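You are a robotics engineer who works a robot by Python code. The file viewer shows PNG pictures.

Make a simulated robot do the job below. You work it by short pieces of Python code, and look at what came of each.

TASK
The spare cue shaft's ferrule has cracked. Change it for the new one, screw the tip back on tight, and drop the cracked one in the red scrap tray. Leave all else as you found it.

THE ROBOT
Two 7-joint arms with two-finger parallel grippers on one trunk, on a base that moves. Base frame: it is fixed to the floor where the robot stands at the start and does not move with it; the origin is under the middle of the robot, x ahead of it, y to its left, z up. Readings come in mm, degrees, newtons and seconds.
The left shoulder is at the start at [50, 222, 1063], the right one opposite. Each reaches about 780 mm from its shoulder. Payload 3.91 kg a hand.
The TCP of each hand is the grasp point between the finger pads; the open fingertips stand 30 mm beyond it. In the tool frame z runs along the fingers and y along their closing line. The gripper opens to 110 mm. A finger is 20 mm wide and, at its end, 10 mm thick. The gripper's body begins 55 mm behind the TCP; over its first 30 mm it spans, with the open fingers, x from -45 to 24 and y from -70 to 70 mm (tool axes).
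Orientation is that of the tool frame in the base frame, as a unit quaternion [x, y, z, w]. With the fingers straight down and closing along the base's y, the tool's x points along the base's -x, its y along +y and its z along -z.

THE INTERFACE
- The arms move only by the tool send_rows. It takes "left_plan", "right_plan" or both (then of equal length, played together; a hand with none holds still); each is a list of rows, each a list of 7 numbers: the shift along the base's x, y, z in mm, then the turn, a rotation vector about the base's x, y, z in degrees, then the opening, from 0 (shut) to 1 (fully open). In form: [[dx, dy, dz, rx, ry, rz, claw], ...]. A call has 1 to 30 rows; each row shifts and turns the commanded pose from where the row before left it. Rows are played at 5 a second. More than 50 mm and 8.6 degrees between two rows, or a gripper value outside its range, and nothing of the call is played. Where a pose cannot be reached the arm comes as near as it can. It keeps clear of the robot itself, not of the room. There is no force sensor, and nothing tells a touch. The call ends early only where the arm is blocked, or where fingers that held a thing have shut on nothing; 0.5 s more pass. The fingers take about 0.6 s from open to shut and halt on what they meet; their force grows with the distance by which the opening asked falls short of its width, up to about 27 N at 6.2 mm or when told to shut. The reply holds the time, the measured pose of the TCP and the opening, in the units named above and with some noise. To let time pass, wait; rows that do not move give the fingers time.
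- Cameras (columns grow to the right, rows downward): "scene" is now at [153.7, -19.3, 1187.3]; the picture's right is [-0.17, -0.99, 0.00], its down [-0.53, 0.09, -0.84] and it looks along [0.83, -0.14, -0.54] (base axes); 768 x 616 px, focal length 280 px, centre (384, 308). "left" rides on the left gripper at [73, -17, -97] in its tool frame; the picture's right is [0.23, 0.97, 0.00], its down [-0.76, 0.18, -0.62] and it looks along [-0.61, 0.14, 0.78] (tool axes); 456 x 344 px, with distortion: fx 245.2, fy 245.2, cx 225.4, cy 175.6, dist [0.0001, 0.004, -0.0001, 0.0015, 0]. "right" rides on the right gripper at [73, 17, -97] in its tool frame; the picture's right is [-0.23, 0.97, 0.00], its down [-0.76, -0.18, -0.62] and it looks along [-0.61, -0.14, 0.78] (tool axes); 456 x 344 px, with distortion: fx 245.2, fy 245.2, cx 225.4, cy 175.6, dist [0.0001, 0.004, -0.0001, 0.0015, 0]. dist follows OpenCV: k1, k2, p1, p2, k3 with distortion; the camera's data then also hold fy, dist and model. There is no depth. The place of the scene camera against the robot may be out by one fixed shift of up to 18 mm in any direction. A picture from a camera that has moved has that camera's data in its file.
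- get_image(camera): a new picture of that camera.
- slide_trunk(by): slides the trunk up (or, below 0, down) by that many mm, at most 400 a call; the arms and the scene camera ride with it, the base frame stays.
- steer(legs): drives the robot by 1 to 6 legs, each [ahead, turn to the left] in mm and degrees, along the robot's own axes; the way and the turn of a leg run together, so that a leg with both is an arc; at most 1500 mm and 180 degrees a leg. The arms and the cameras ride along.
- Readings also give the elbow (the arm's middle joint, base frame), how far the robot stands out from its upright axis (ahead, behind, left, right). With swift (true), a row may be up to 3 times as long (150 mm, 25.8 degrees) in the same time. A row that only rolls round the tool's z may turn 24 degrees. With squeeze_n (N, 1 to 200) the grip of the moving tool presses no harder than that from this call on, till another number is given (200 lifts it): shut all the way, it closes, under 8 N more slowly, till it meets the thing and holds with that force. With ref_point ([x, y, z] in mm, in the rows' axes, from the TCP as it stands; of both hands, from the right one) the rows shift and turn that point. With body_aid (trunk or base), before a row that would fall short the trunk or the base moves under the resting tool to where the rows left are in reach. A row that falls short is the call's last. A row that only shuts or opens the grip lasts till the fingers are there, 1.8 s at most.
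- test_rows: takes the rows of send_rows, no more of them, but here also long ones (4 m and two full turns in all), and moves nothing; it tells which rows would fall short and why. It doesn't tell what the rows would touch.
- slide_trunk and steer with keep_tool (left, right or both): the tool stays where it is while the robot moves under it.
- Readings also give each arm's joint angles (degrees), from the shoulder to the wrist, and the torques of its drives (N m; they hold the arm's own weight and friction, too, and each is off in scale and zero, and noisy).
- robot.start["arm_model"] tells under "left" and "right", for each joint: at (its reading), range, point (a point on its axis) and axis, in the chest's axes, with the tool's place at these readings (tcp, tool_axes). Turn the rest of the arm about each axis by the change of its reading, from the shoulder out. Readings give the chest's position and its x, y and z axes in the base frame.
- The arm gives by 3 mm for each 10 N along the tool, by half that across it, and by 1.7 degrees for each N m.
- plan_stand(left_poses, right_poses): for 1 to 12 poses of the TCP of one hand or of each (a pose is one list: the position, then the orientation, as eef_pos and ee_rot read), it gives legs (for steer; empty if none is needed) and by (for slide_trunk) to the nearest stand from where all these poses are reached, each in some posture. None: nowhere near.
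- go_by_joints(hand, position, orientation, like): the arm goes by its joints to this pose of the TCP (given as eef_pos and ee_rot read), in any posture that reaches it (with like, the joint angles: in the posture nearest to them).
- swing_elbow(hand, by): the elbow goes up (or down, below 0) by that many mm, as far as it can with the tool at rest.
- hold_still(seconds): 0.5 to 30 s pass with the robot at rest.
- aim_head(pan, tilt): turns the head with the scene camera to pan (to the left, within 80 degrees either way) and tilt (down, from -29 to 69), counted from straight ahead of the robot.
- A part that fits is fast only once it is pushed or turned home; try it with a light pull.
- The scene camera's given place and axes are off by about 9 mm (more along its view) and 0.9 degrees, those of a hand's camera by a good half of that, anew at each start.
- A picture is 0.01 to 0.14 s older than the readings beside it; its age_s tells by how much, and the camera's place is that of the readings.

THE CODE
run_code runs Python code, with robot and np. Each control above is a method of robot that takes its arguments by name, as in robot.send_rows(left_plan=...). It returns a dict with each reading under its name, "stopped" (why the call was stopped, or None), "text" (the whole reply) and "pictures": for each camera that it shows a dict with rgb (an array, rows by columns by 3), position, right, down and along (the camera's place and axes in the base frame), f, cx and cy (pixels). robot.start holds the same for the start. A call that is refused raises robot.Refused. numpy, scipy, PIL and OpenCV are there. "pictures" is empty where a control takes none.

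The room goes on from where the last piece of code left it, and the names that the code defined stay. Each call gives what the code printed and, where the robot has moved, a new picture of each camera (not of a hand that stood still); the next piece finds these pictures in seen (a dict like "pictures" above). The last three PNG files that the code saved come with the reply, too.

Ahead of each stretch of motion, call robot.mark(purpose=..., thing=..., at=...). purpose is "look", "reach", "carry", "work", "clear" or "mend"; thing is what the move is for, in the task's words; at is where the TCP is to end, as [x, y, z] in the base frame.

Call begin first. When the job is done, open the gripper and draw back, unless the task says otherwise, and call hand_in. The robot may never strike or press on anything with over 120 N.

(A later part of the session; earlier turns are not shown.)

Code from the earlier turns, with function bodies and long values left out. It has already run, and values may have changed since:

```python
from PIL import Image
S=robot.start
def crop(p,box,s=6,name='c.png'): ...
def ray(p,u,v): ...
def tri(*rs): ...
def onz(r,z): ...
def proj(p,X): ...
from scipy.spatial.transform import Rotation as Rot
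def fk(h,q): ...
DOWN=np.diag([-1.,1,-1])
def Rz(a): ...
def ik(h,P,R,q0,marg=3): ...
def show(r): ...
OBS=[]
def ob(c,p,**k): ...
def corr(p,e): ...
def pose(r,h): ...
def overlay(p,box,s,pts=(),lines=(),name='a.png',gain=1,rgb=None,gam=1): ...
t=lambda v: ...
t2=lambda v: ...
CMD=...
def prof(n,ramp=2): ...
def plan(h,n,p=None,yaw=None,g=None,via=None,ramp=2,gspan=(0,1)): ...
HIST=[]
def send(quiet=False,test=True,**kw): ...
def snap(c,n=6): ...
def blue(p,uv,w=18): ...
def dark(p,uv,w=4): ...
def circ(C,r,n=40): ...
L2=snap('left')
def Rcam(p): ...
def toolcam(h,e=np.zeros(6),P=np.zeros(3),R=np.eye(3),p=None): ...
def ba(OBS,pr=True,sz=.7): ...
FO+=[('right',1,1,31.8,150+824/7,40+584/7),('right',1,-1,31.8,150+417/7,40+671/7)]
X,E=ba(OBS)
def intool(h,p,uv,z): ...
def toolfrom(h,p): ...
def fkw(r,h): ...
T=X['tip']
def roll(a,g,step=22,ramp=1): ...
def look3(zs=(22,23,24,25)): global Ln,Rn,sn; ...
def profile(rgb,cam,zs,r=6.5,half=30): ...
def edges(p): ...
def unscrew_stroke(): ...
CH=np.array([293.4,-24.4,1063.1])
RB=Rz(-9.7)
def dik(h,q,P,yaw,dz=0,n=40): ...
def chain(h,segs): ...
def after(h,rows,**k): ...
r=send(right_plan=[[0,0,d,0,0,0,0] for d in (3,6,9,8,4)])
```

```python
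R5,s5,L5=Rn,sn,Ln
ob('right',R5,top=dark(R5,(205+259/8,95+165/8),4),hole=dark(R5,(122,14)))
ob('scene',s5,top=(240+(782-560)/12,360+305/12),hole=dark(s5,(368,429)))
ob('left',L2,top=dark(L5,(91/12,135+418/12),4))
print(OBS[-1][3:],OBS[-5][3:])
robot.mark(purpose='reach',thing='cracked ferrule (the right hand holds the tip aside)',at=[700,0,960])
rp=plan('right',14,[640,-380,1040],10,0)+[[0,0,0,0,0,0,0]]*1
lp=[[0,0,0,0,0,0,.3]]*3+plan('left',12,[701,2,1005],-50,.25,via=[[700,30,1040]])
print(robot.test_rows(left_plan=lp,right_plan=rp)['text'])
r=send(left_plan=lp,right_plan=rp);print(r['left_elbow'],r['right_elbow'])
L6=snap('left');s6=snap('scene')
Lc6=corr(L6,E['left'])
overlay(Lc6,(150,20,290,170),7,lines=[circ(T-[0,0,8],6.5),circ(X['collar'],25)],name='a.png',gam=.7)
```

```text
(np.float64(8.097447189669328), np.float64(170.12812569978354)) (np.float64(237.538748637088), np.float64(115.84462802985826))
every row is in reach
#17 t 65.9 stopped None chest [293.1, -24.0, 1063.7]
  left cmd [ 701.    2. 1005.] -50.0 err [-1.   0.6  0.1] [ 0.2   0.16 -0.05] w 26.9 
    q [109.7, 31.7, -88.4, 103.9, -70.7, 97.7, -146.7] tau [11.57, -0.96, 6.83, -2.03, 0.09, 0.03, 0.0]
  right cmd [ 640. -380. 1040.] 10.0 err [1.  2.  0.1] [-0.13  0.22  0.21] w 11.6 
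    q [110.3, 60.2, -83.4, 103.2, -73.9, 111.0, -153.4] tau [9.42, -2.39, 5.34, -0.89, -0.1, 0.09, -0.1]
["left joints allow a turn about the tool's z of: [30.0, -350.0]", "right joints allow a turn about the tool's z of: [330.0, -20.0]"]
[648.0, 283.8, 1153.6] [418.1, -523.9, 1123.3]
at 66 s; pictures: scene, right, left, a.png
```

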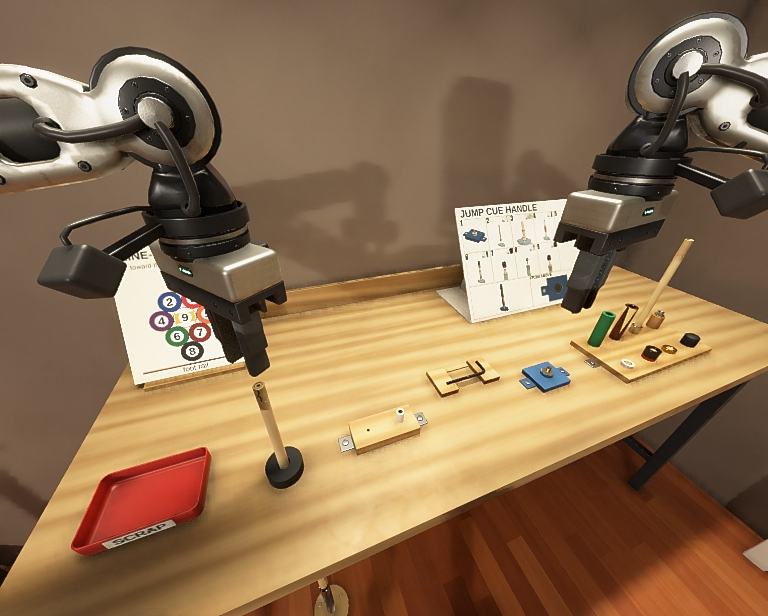

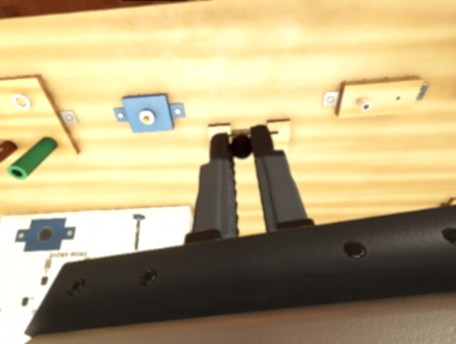

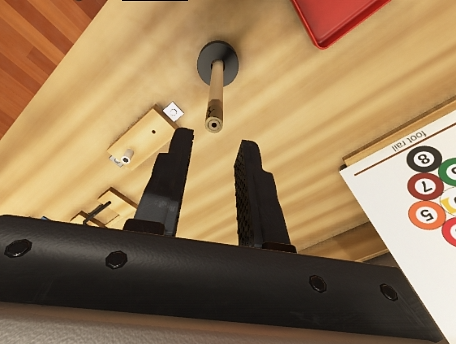

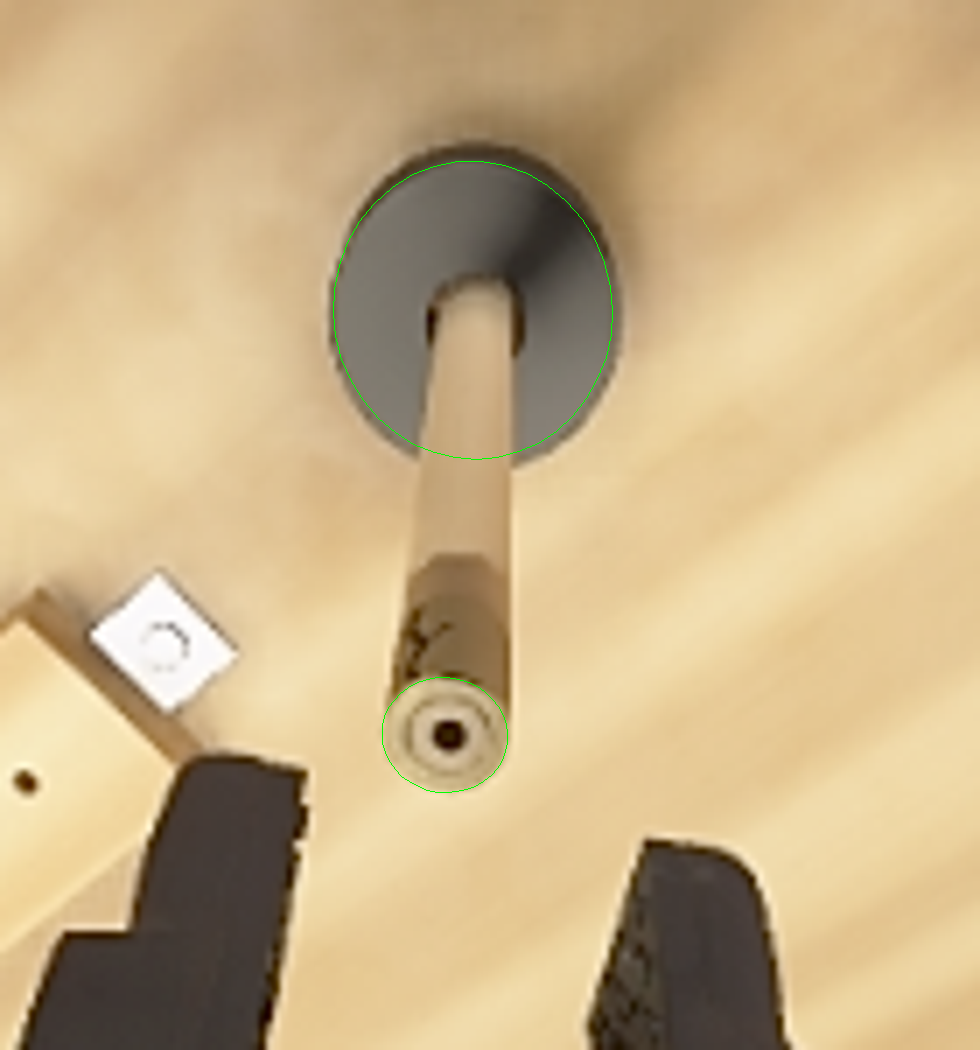

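```python
R6=snap('right')
ob('left',L6,top=dark(L6,(150+449/7,20+735/7),4),hole=dark(L6,(153.5,131.6)),tabL=(150+164/7,20+646/7),collar=(150+475/7,20+321/7))
ob('right',R6,hole=dark(R6,(398,98)),fer=dark(R6,(366,106)))
FO+=[('left',1,-1,26.9,150+307/7,20+771/7),('left',1,1,26.9,150+645/7,20+839/7)]
X,E=ba(OBS)
for z in (61,62,63,64): print(intool('left',L6,OBS[-6][3:],z))
print(fkw(r,'left'),toolfrom('left',L6)[0])
overlay(corr(L6,E['left']),(95,100,190,185),12,pts=[X['fer']],name='a.png')
overlay(corr(R6,E['right']),(315,65,440,130),10,pts=[X['fer']],name='b.png')
overlay(corr(s6,E['scene']),(385,400,415,430),30,pts=[X['fer']],name='c.png')
```

```text
chi2 64.4 94 finger [ 9.28 29.91  0.93]
collar [700.5  -0.5 777.1] [0.4 0.4 1.2]
corner [562.4 300.2 757.6] [1.7 1.3 3.1]
fer [ 716.3 -187.9  800. ] [0.7 0.6 1.3]
hole [ 714.6 -132.1  778. ] [0.5 0.5 1.2]
tabL [713.8 -94.  762.5] [0.6 0.6 1.3]
tabR [ 718.3 -228.8  762.5] [1.  0.9 1.4]
tip [700.4  -0.5 950.4] [0.4 0.4 1. ]
top [700.6  -0.4 941.3] [0.4 0.4 0.9]
scene [-5.5  -0.35 -2.45  0.37 -0.36 -0.87]
right [-10.13  -1.22  -0.19   0.06   0.25   0.15]
left [ 5.91 -3.31 -1.82  0.37  0.08  0.43]
[-0.3 -1.4 61. ]
[-0.8 -1.3 62. ]
[-1.3 -1.3 63. ]
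[-1.8 -1.2 64. ]
[ 699.2    2.7 1006.7] [ 699.86709077    2.14247804 1008.02718287]
at 66 s; pictures: a.png, b.png, c.png
```

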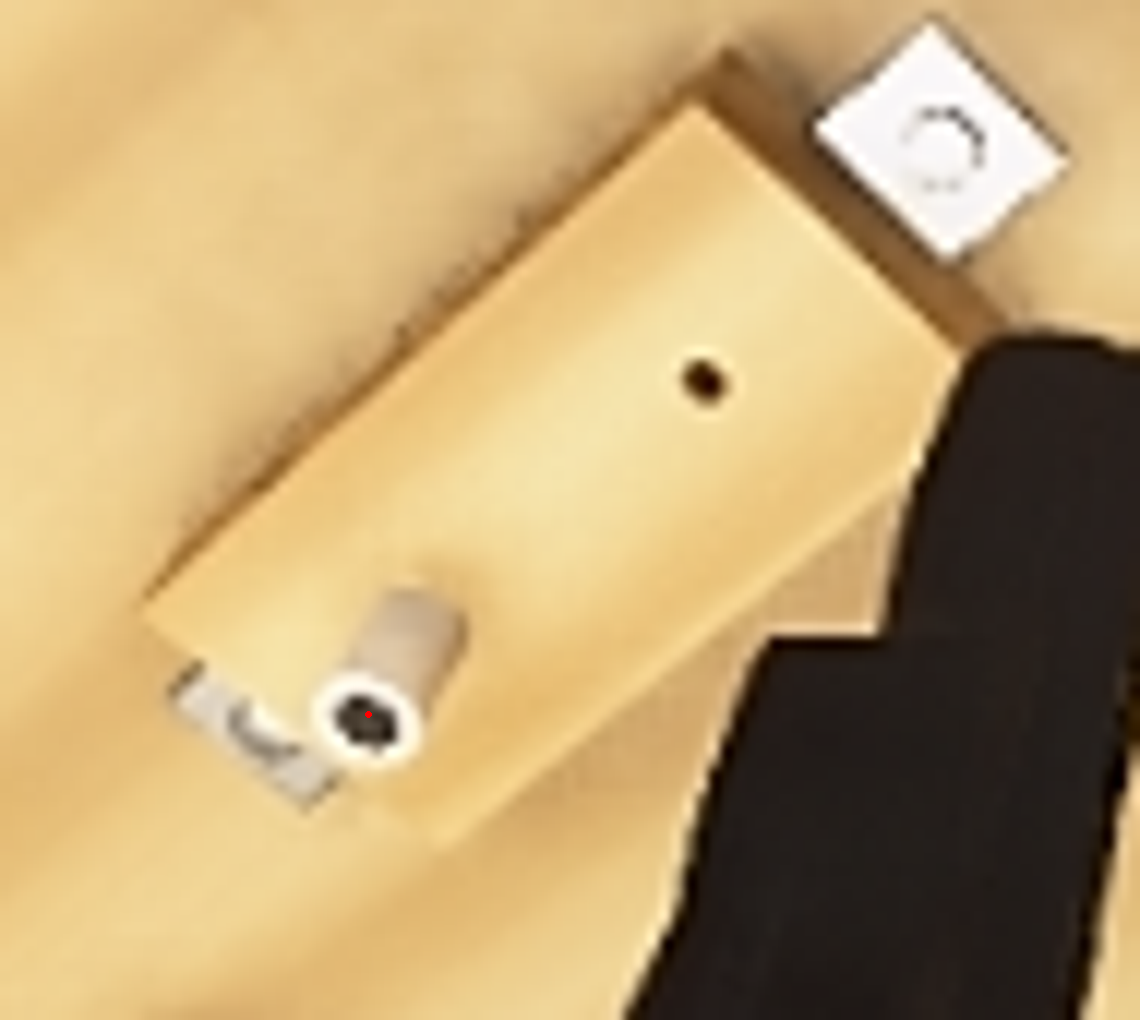

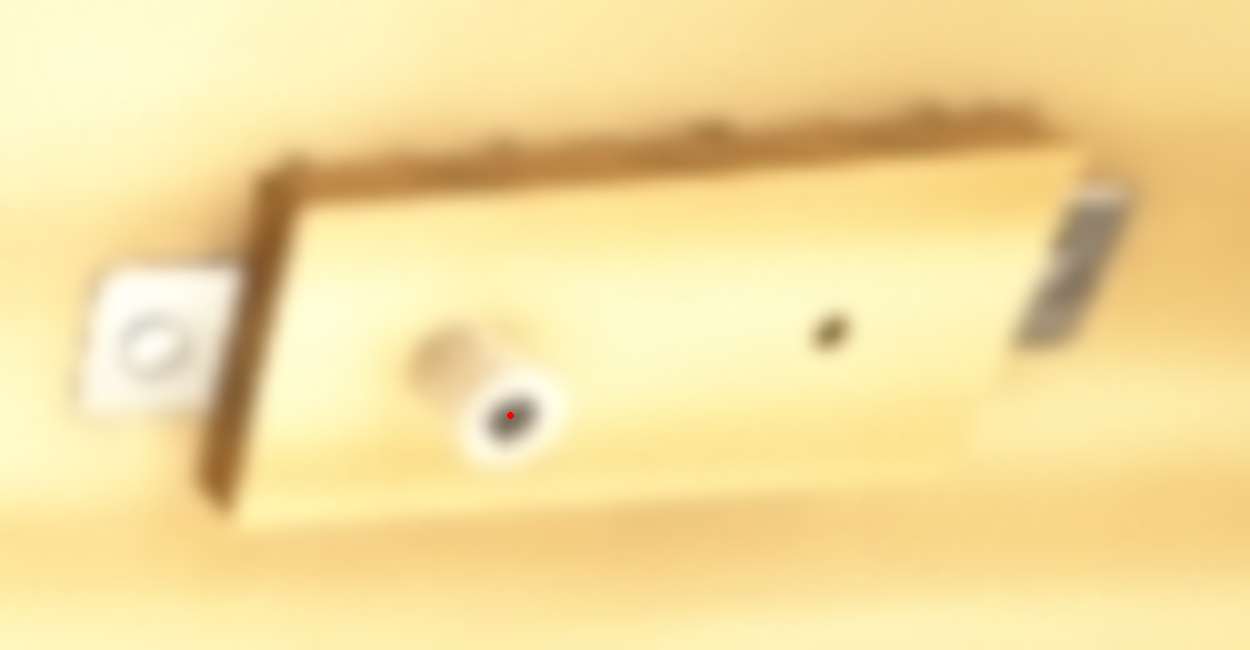

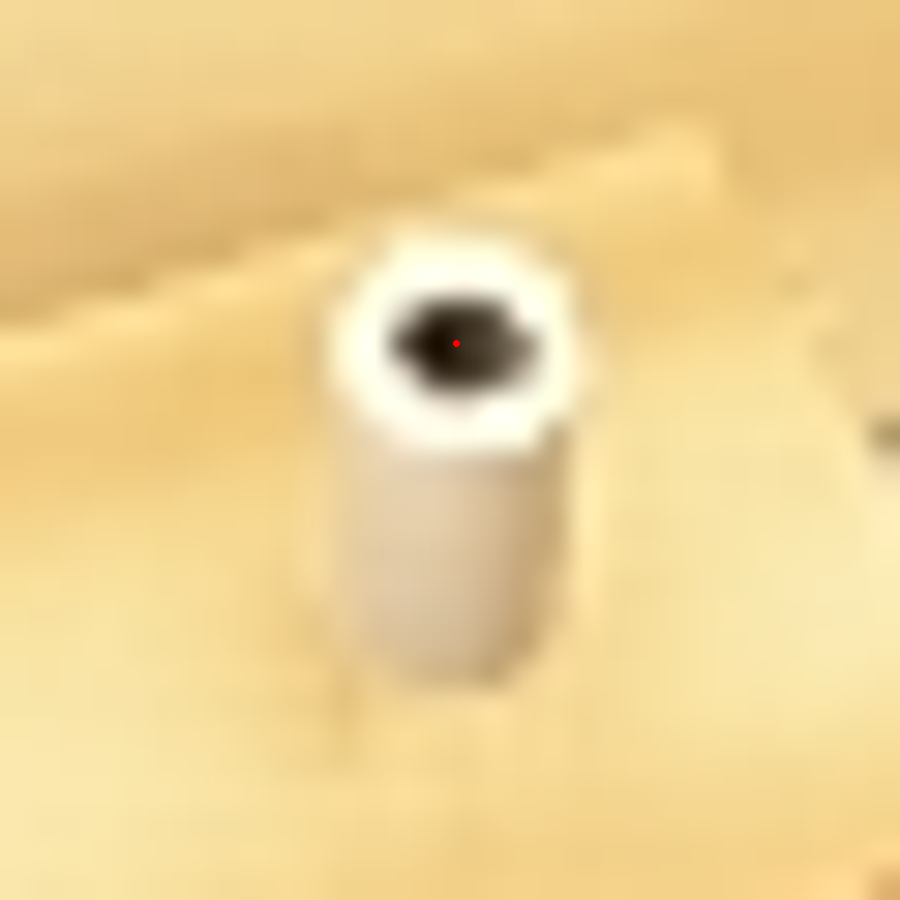

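```python
ob('left',L6,fer=(95+366/12,100+721/12))
robot.mark(purpose='reach',thing='cracked ferrule',at=[700.6,-0.4,957.5])
r=send(left_plan=plan('left',6,[701.6,-0.5,956],via=[[701.6,-0.5,985]],ramp=2))
def lookL(c=None,n=4,zt=16,sb=None):
    global Ln,sn
    Ln=snap('left',n);sn=snap('scene',n);tc=toolcam('left',E['left'],p=Ln);scn=corr(sn,E['scene'])
    print('fk',fkw(HIST[-1],'left'),'cam',toolfrom('left',Ln)[0].round(1),'read',HIST[-1]['left_eef_pos'])
    a=overlay(tc,(170,95,255,190),10,lines=[circ([0,0,zt],6.5)],name=None,gam=.6)
    u,v=proj(scn,CMD['left']['p']-[0,0,35]).round().astype(int)
    b=overlay(scn,sb or (u-25,v-34,u+25,v+34),14,name=None,gam=.7)
    im=Image.new('RGB',(850+b.width,952));im.paste(a,(0,0));im.paste(b,(850,0));im.save('a.png');HIST[-1]['pics']=(Ln,sn)
SB=(235,355,285,423)
lookL(sb=SB);L7,s7=Ln,sn
uv7=dark(L7,proj(toolcam('left',E['left']),[0,0,16]),5);uv7=dark(L7,uv7,5);print(uv7,[intool('left',L7,uv7,z) for z in (15,16,17)])
```

```text
#18 t 67.4 stopped None chest [293.2, -24.0, 1063.7]
  left cmd [701.6  -0.5 956. ] -50.0 err [-0.5  0.   1.7] [0.41 0.06 0.05] w 26.9 
    q [104.5, 32.3, -91.2, 107.0, -76.3, 93.0, -145.4] tau [11.22, 0.08, 7.74, -1.21, 0.06, -0.05, -0.01]
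["left joints allow a turn about the tool's z of: [20.0, -340.0]"]
fk [700.4   0.8 957.1] cam [699.4   0.5 956.3] read [701.1, -0.5, 957.7]
(np.float64(213.72623548655244), np.float64(161.73784624460353)) [array([ 0.7, -0.5, 15. ]), array([ 0. , -0.4, 16. ]), array([-0.7, -0.3, 17. ])]
at 67 s; pictures: scene, left, a.png
```

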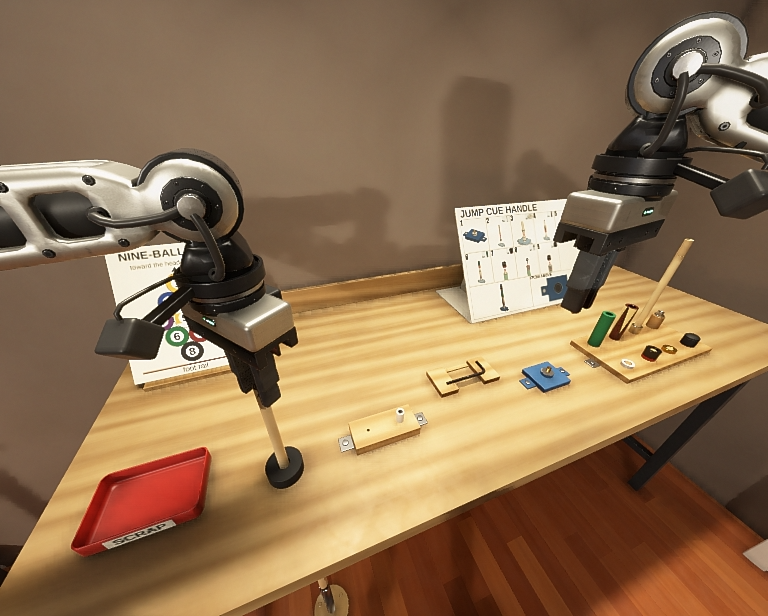

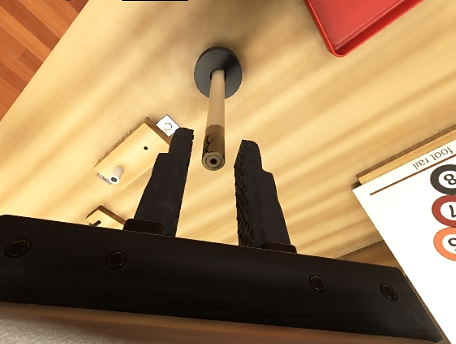

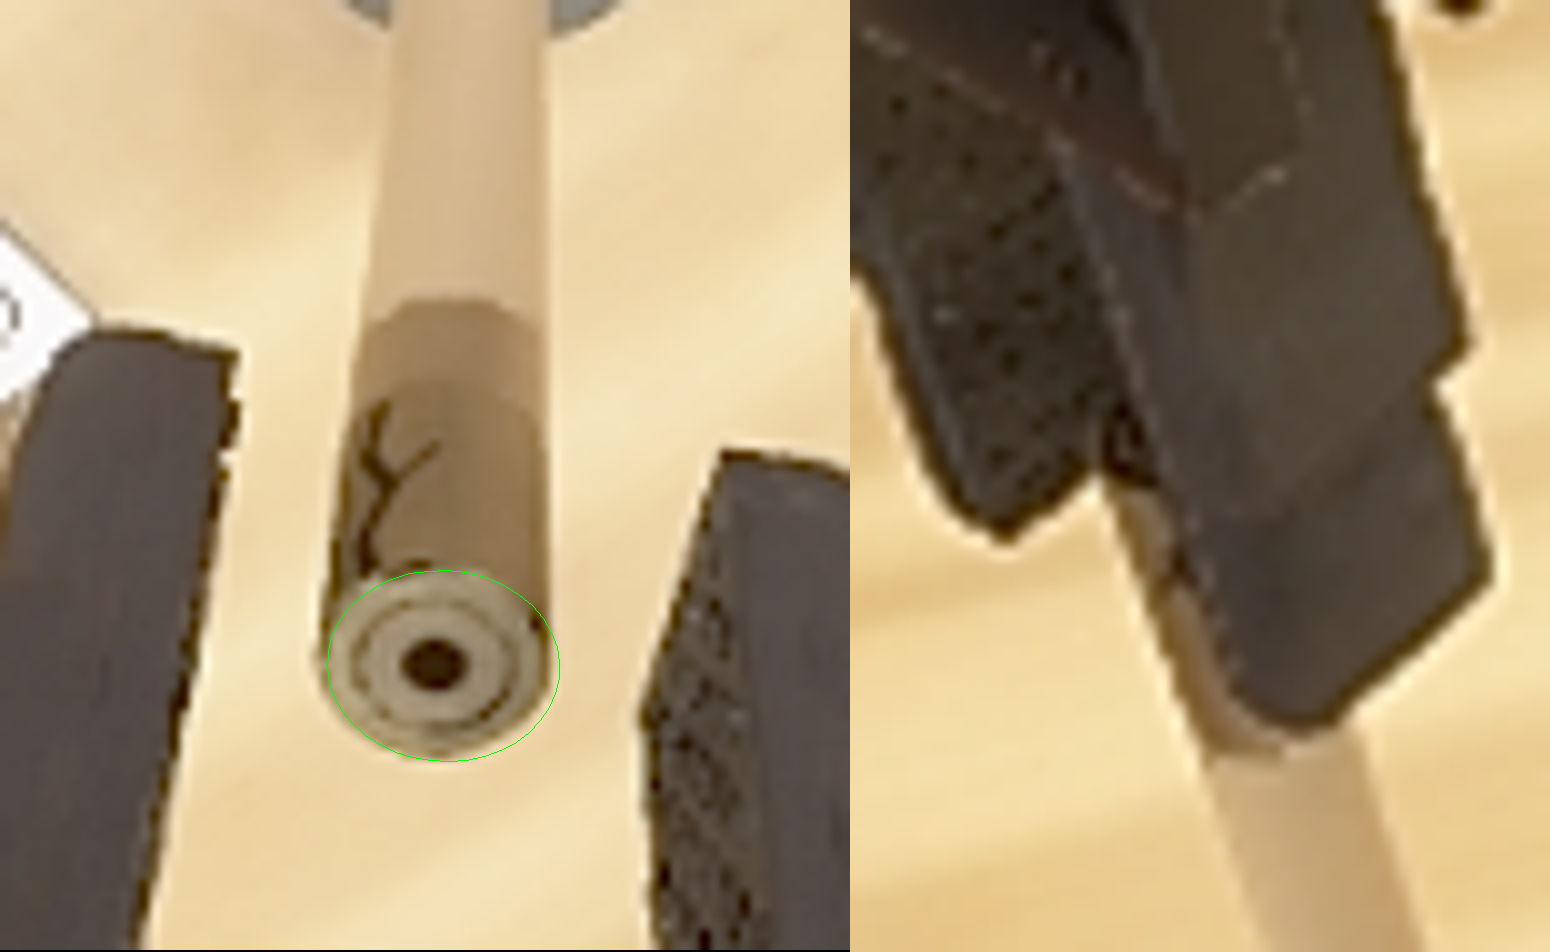

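```python
ob('left',L7,top=uv7,hole=dark(L7,(145,148)),fer=dark(L7,(114,180),5))
robot.mark(purpose='work',thing='cracked ferrule (pull it off)',at=[700.6,-0.4,966])
r=send(left_plan=[[-.3,-.26,0,0,0,0,.17],[0,0,0,0,0,0,0]]+[[0,0,d,0,0,0,0] for d in (1,2,2.5,2.5)])
lookL(sb=SB)
```

```text
#19 t 69.2 stopped None chest [292.9, -23.9, 1063.7]
  left cmd [701.3  -0.8 964. ] -50.0 err [ 0.6 -0.8 -0.5] [-0.26 -0.01  0.05] w 12.1 
    q [104.9, 32.5, -90.5, 106.8, -75.7, 93.3, -145.6] tau [12.49, -0.75, 8.39, -2.19, -0.44, -0.16, 0.01]
["left joints allow a turn about the tool's z of: [20.0, -340.0]"]
fk [700.3   0.6 963.5] cam [700.6  -0.5 964.1] read [701.9, -1.6, 963.5]
at 69 s; pictures: scene, left, a.png
```

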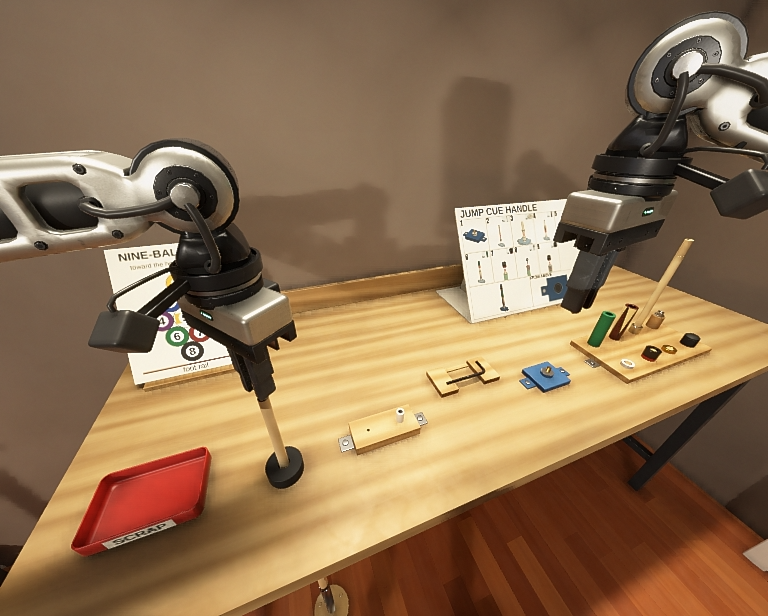

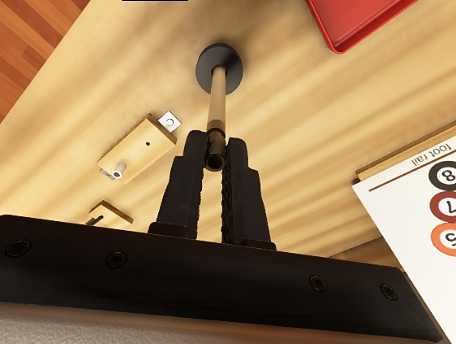

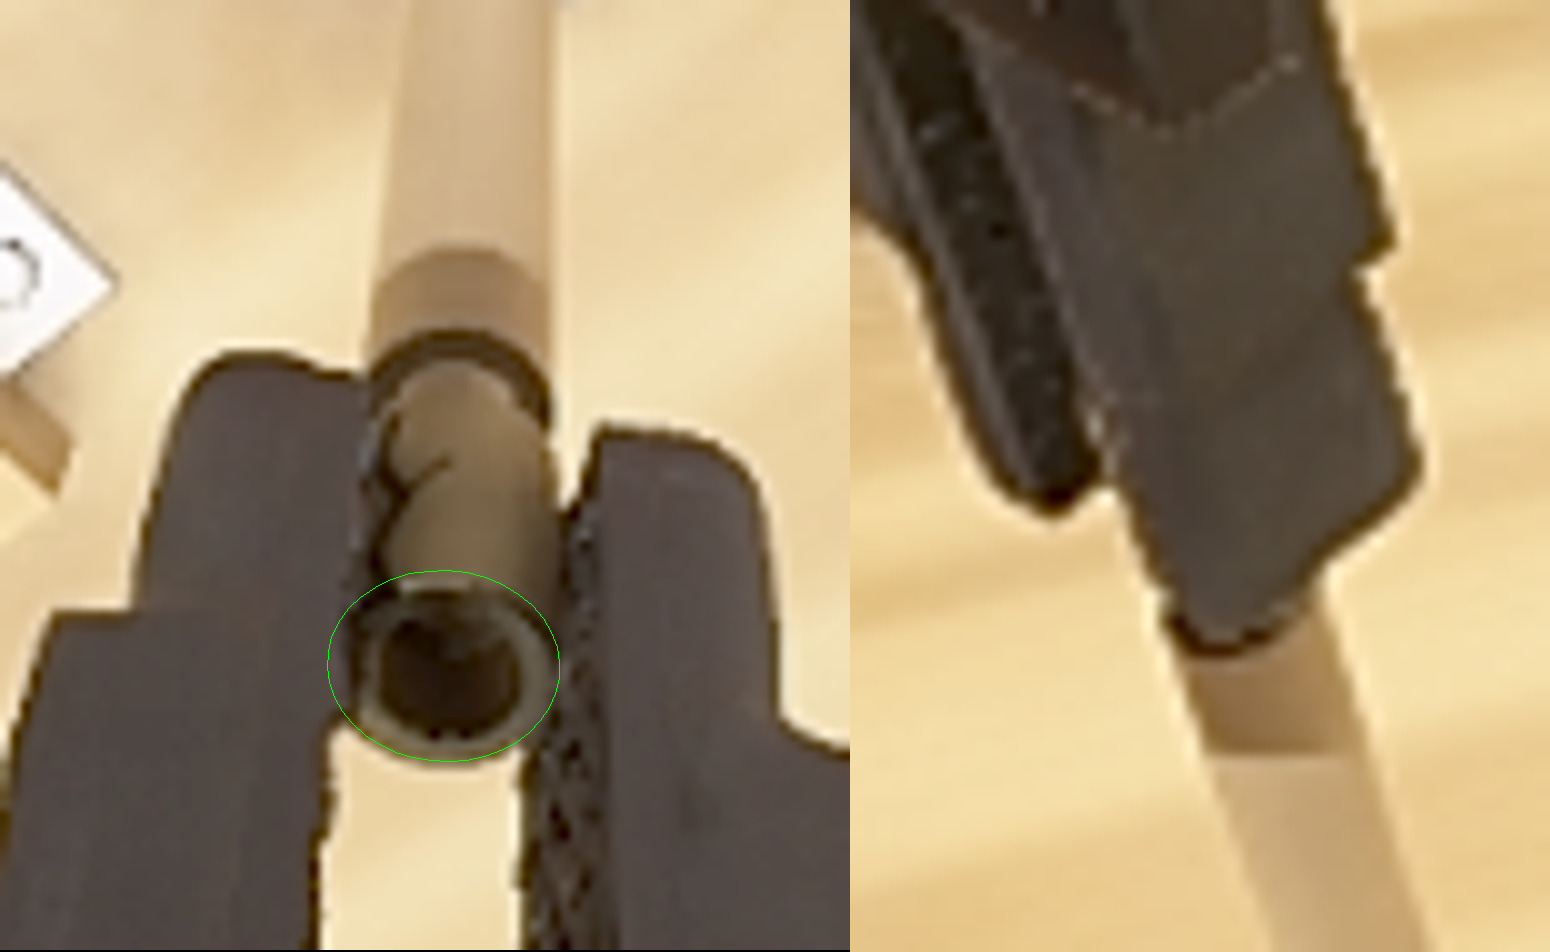

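```python
L8,s8=Ln,sn
robot.mark(purpose='carry',thing='cracked ferrule (stand it on the block)',at=[714,-153,815])
lp=[[0,0,d,0,0,0,0] for d in (3,6,8,9)]
lp=after('left',lp,n=14,p=[714,-153,824],via=[[701,-1,1025],[714,-153,1020],[714,-160,960],[714,-153,860]],ramp=2)
print(np.cumsum(np.array(lp)[:,:3],0).round()+CMD['left']['p'].round())
print(robot.test_rows(left_plan=lp)['text'])
r=send(left_plan=lp);print(r['left_elbow'])
lookL();L9,s9=Ln,sn
overlay(corr(L9,E['left']),(130,110,260,240),8,pts=[X['fer'],X['hole']],name='b.png',gam=.7)
overlay(corr(s9,E['scene']),(235,355,285,423),14,name='c.png',gam=.7)
```

```text
[[ 701.   -1.  967.]
 [ 701.   -1.  973.]
 [ 701.   -1.  981.]
 [ 701.   -1.  990.]
 [ 701.   -2.  995.]
 [ 702.  -10. 1002.]
 [ 703.  -31. 1007.]
 [ 706.  -58. 1007.]
 [ 708.  -84. 1000.]
 [ 710. -108.  988.]
 [ 711. -127.  970.]
 [ 712. -140.  948.]
 [ 713. -149.  922.]
 [ 713. -153.  894.]
 [ 714. -154.  867.]
 [ 714. -154.  843.]
 [ 714. -153.  829.]
 [ 714. -153.  824.]]
every row is in reach
#20 t 73.3 stopped None chest [292.9, -24.2, 1062.3]
  left cmd [ 714. -153.  824.] -50.0 err [-1.8 -1.1 -0.1] [-0.15 -0.06  0.05] w 12.1 
    q [91.5, 2.4, -101.2, 79.3, -86.5, 79.1, -143.9] tau [13.6, -0.52, 7.39, 0.03, 0.05, 0.04, 0.0]
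["left joints allow a turn about the tool's z of: [20.0, -320.0]"]
[672.0, 131.8, 1066.4]
fk [ 711.9 -152.7  824.2] cam [ 711.5 -153.4  825.2] read [712.2, -154.1, 823.9]
at 73 s; pictures: scene, left, a.png, b.png, c.png
```

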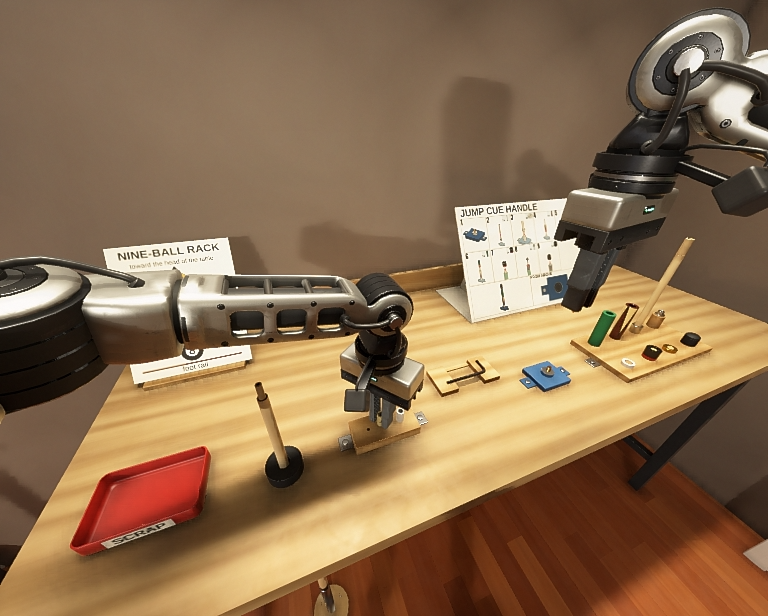

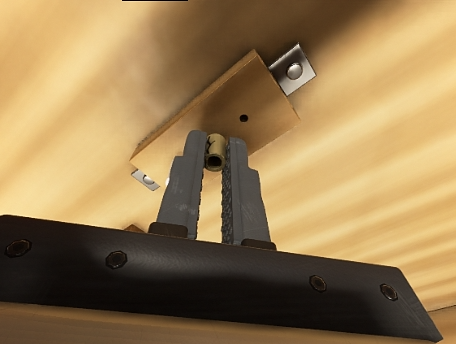

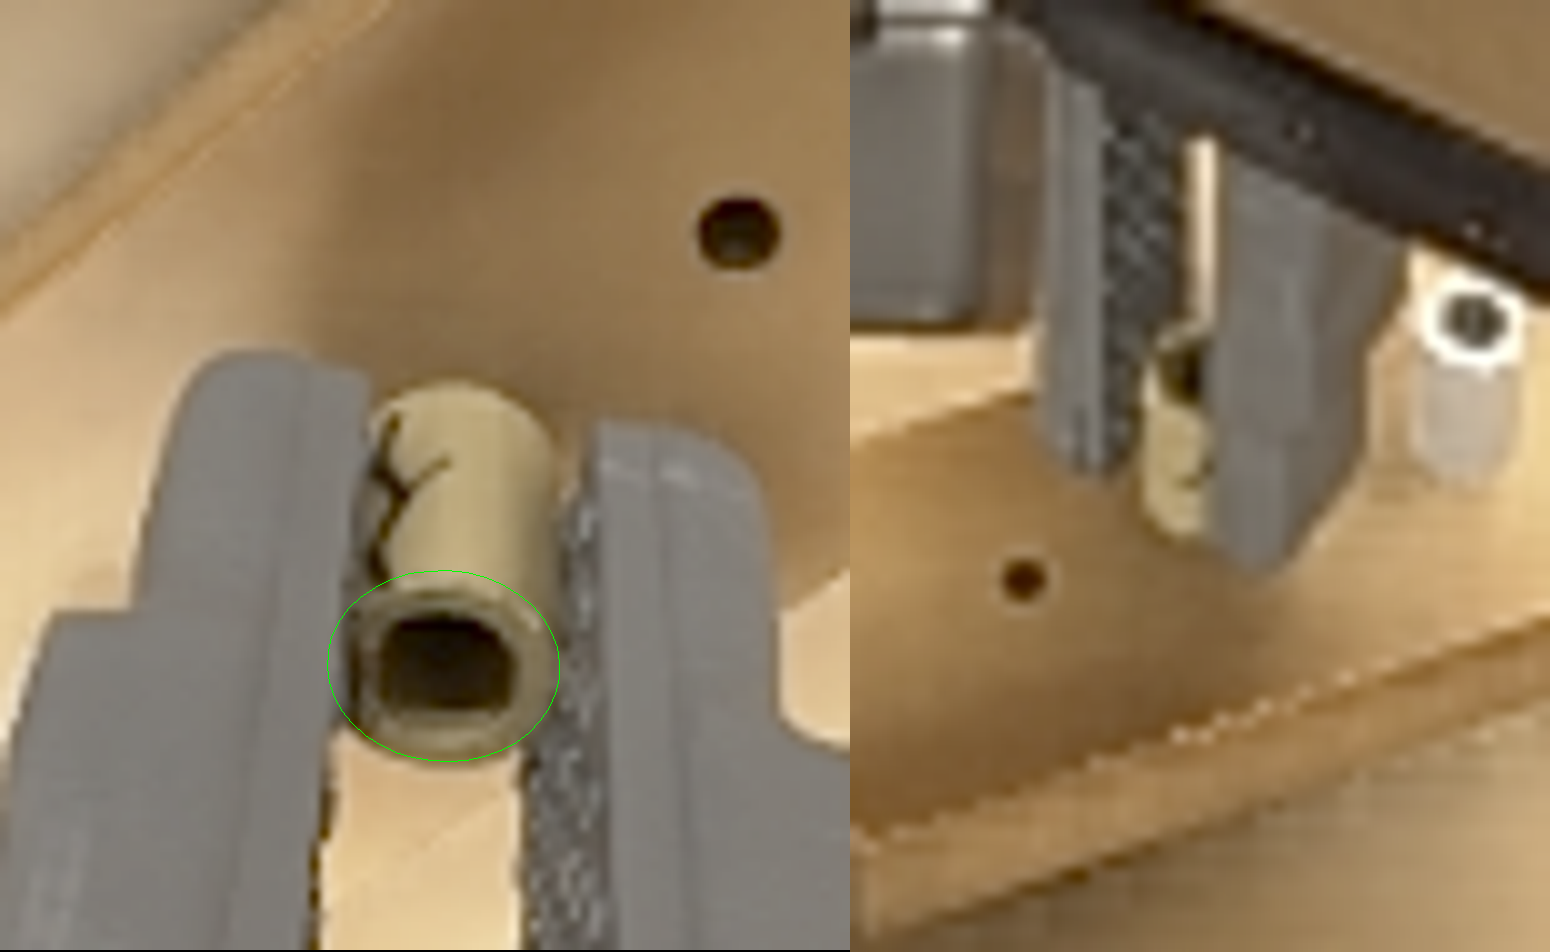

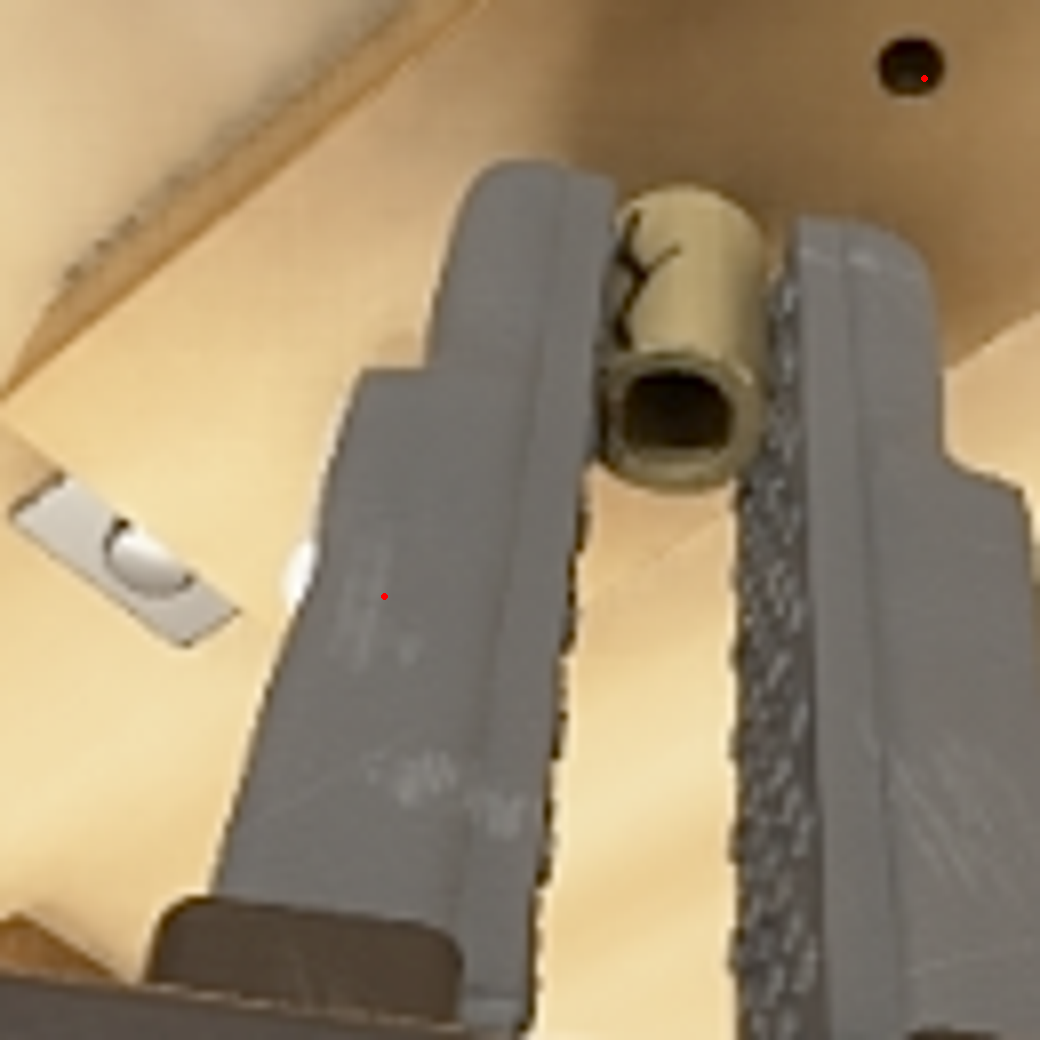

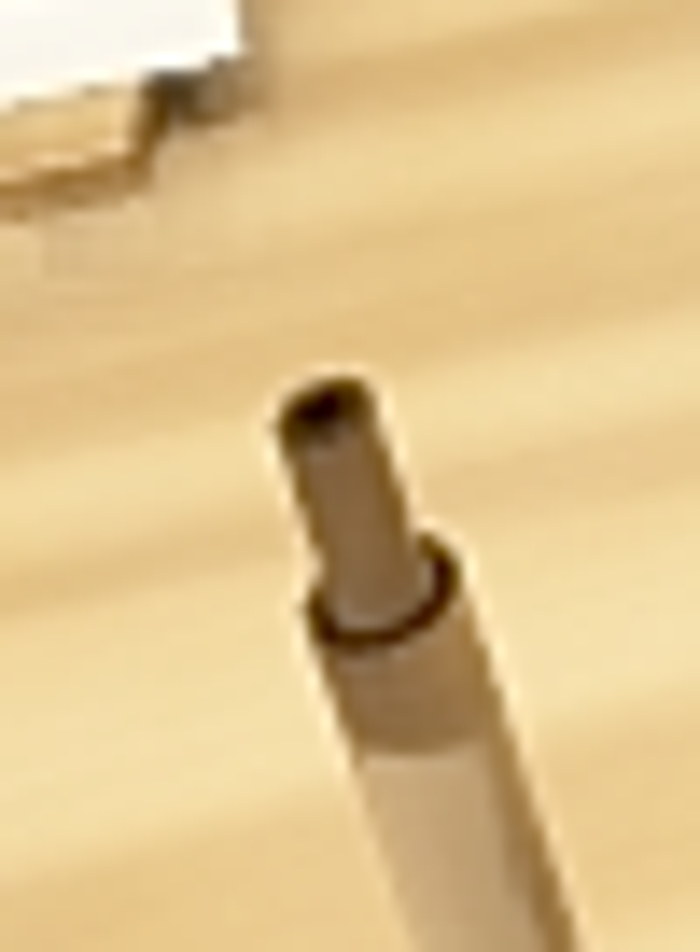

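```python
ob('left',L9,hole=dark(L9,(243.8,118.4),7),tabL=(294.2,71.3))
X,E=ba(OBS)
tc=toolcam('left',E['left'],p=L9)
overlay(tc,(185,120,245,180),14,lines=[circ([0,0.3,15.7],6.5),circ([0,0.3,37.7],6.5)],name='b.png',gam=.6)
overlay(corr(L9,E['left']),(270,45,320,95),14,pts=[X['tabL']],name='c.png',gam=.6)
r=send(left_plan=[[.5,.3,-3.5,0,0,0,0],[.3,.2,-3.5,0,0,0,0],[0,0,-2,0,0,0,0],[0,0,-1,0,0,0,0]])
lookL();print(dark(Ln,(246,125),8))
```

```text
chi2 77.9 106 finger [ 9.26 29.9   0.89]
collar [700.1  -0.4 776.6] [0.4 0.4 1.2]
corner [562.3 300.5 757.3] [1.7 1.3 3. ]
fer [ 715.7 -188.   799.7] [0.5 0.5 1.1]
hole [ 714.2 -132.2  777.4] [0.4 0.4 1.1]
tabL [713.3 -93.4 762.6] [0.5 0.4 1.2]
tabR [ 717.4 -228.6  762.6] [0.9 0.8 1.2]
tip [700.2  -0.5 950.2] [0.4 0.4 0.9]
top [700.3  -0.3 940.8] [0.4 0.3 0.9]
scene [-5.28 -0.03 -2.8   0.35 -0.36 -0.85]
right [-10.07  -1.15  -0.05   0.1    0.24   0.14]
left [ 5.94 -3.21 -1.56  0.4   0.07  0.45]
#21 t 74.4 stopped None chest [292.9, -24.2, 1062.3]
  left cmd [ 714.8 -152.5  814. ] -50.0 err [ 0.1 -0.4  1.3] [-0.15 -0.06  0.05] w 12.1 
    q [90.5, 2.4, -101.8, 78.6, -87.1, 78.4, -144.4] tau [13.29, 0.24, 7.39, -0.68, -0.01, -0.07, 0.03]
["left joints allow a turn about the tool's z of: [20.0, -320.0]"]
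fk [ 714.1 -151.2  814.7] cam [ 714.5 -151.1  814.6] read [714.9, -152.9, 815.3]
(np.float64(241.2103146781045), np.float64(122.69598300820721))
at 74 s; pictures: scene, left, b.png, c.png, a.png
```

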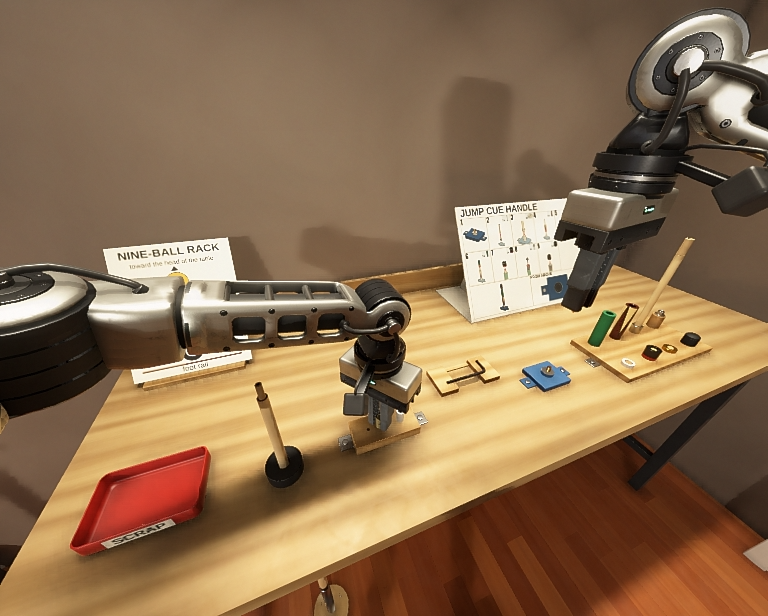

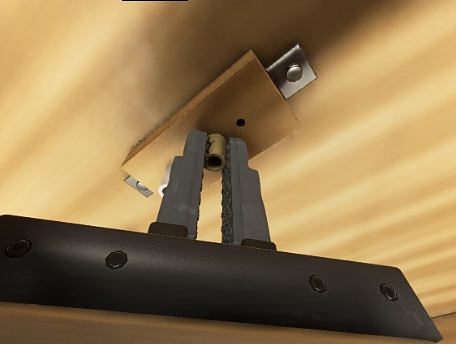

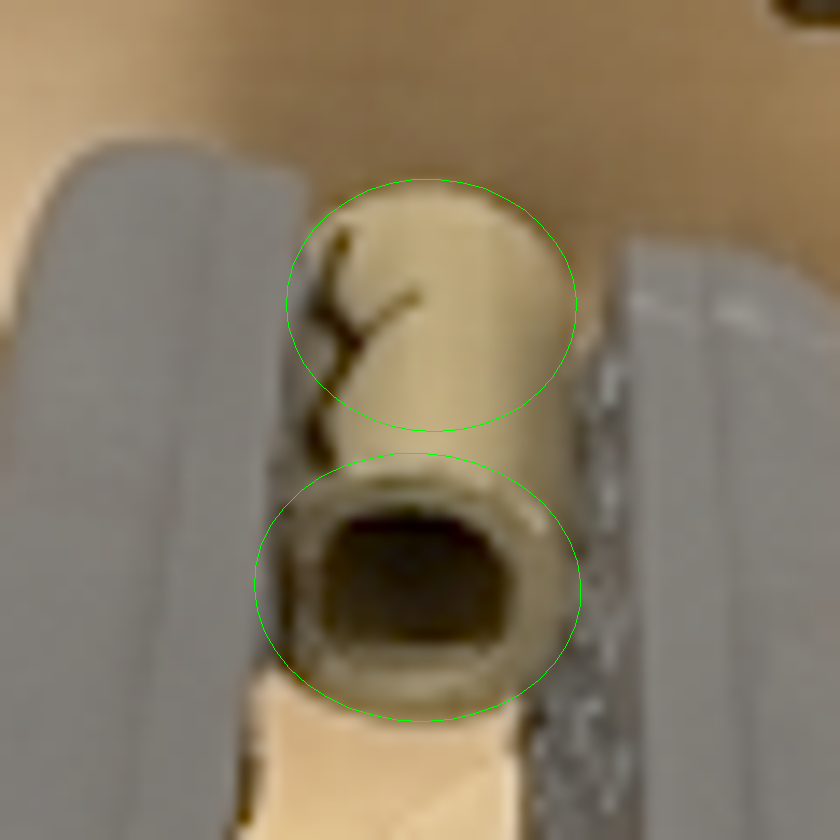

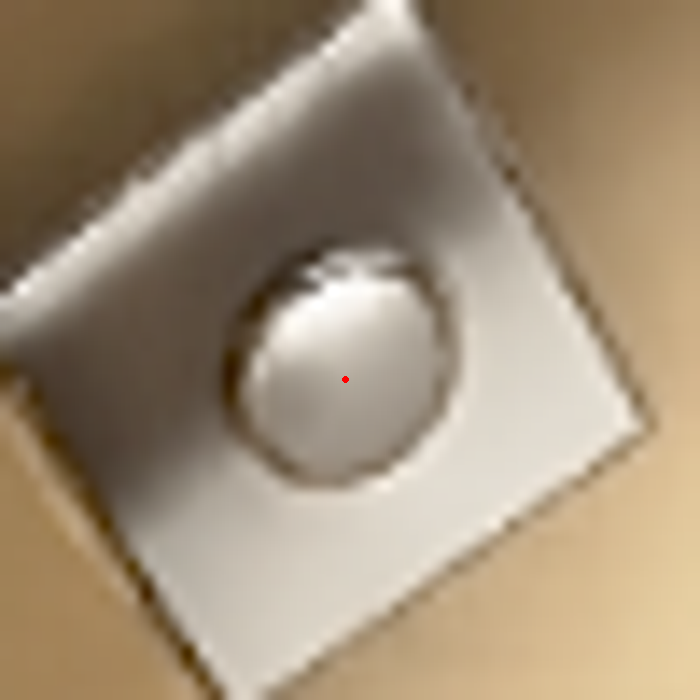

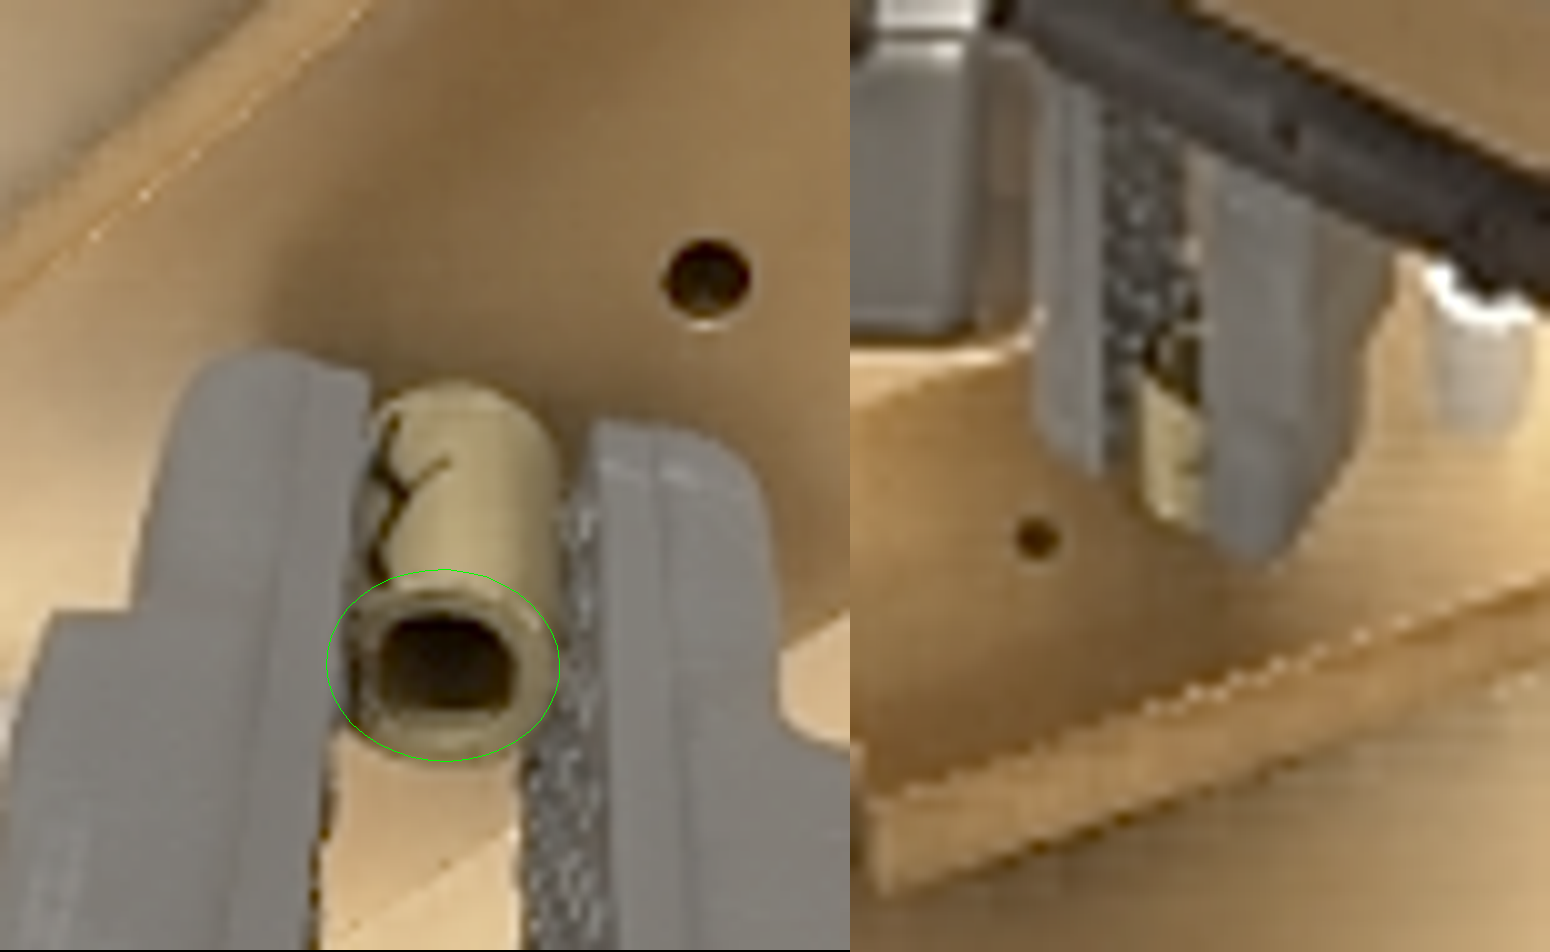

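```python
L10=Ln;u10=dark(L10,(240.7,122.9),8)
r=send(left_plan=[[0,0,-1.5,0,0,0,0]])
lookL();u11=dark(Ln,(240.7,123.5),8);L11=Ln;print(u10,u11,[intool('left',L10,u10,z) for z in (37,38,39)],[intool('left',L10,u11,z) for z in (37,38)])
```

```text
#22 t 75.0 stopped None chest [292.6, -24.0, 1062.4]
  left cmd [ 714.8 -152.5  812.5] -50.0 err [ 0.  -0.9  2.6] [-0.05 -0.1   0.05] w 12.1 
    q [90.5, 2.2, -101.8, 78.4, -87.2, 78.4, -144.4] tau [12.08, -0.55, 6.36, -0.88, 0.08, -0.18, 0.0]
["left joints allow a turn about the tool's z of: [20.0, -320.0]"]
fk [ 714.2 -152.1  815. ] cam [ 715.1 -152.3  815.2] read [714.8, -153.4, 815.1]
(np.float64(240.73300479177217), np.float64(122.73886789512642)) (np.float64(241.42714742800885), np.float64(122.51716152417605)) [array([16.5, 12. , 37. ]), array([16. , 12.2, 38. ]), array([15.5, 12.4, 39. ])] [array([16.7, 12.4, 37. ]), array([16.2, 12.5, 38. ])]
at 75 s; pictures: scene, a.png
```

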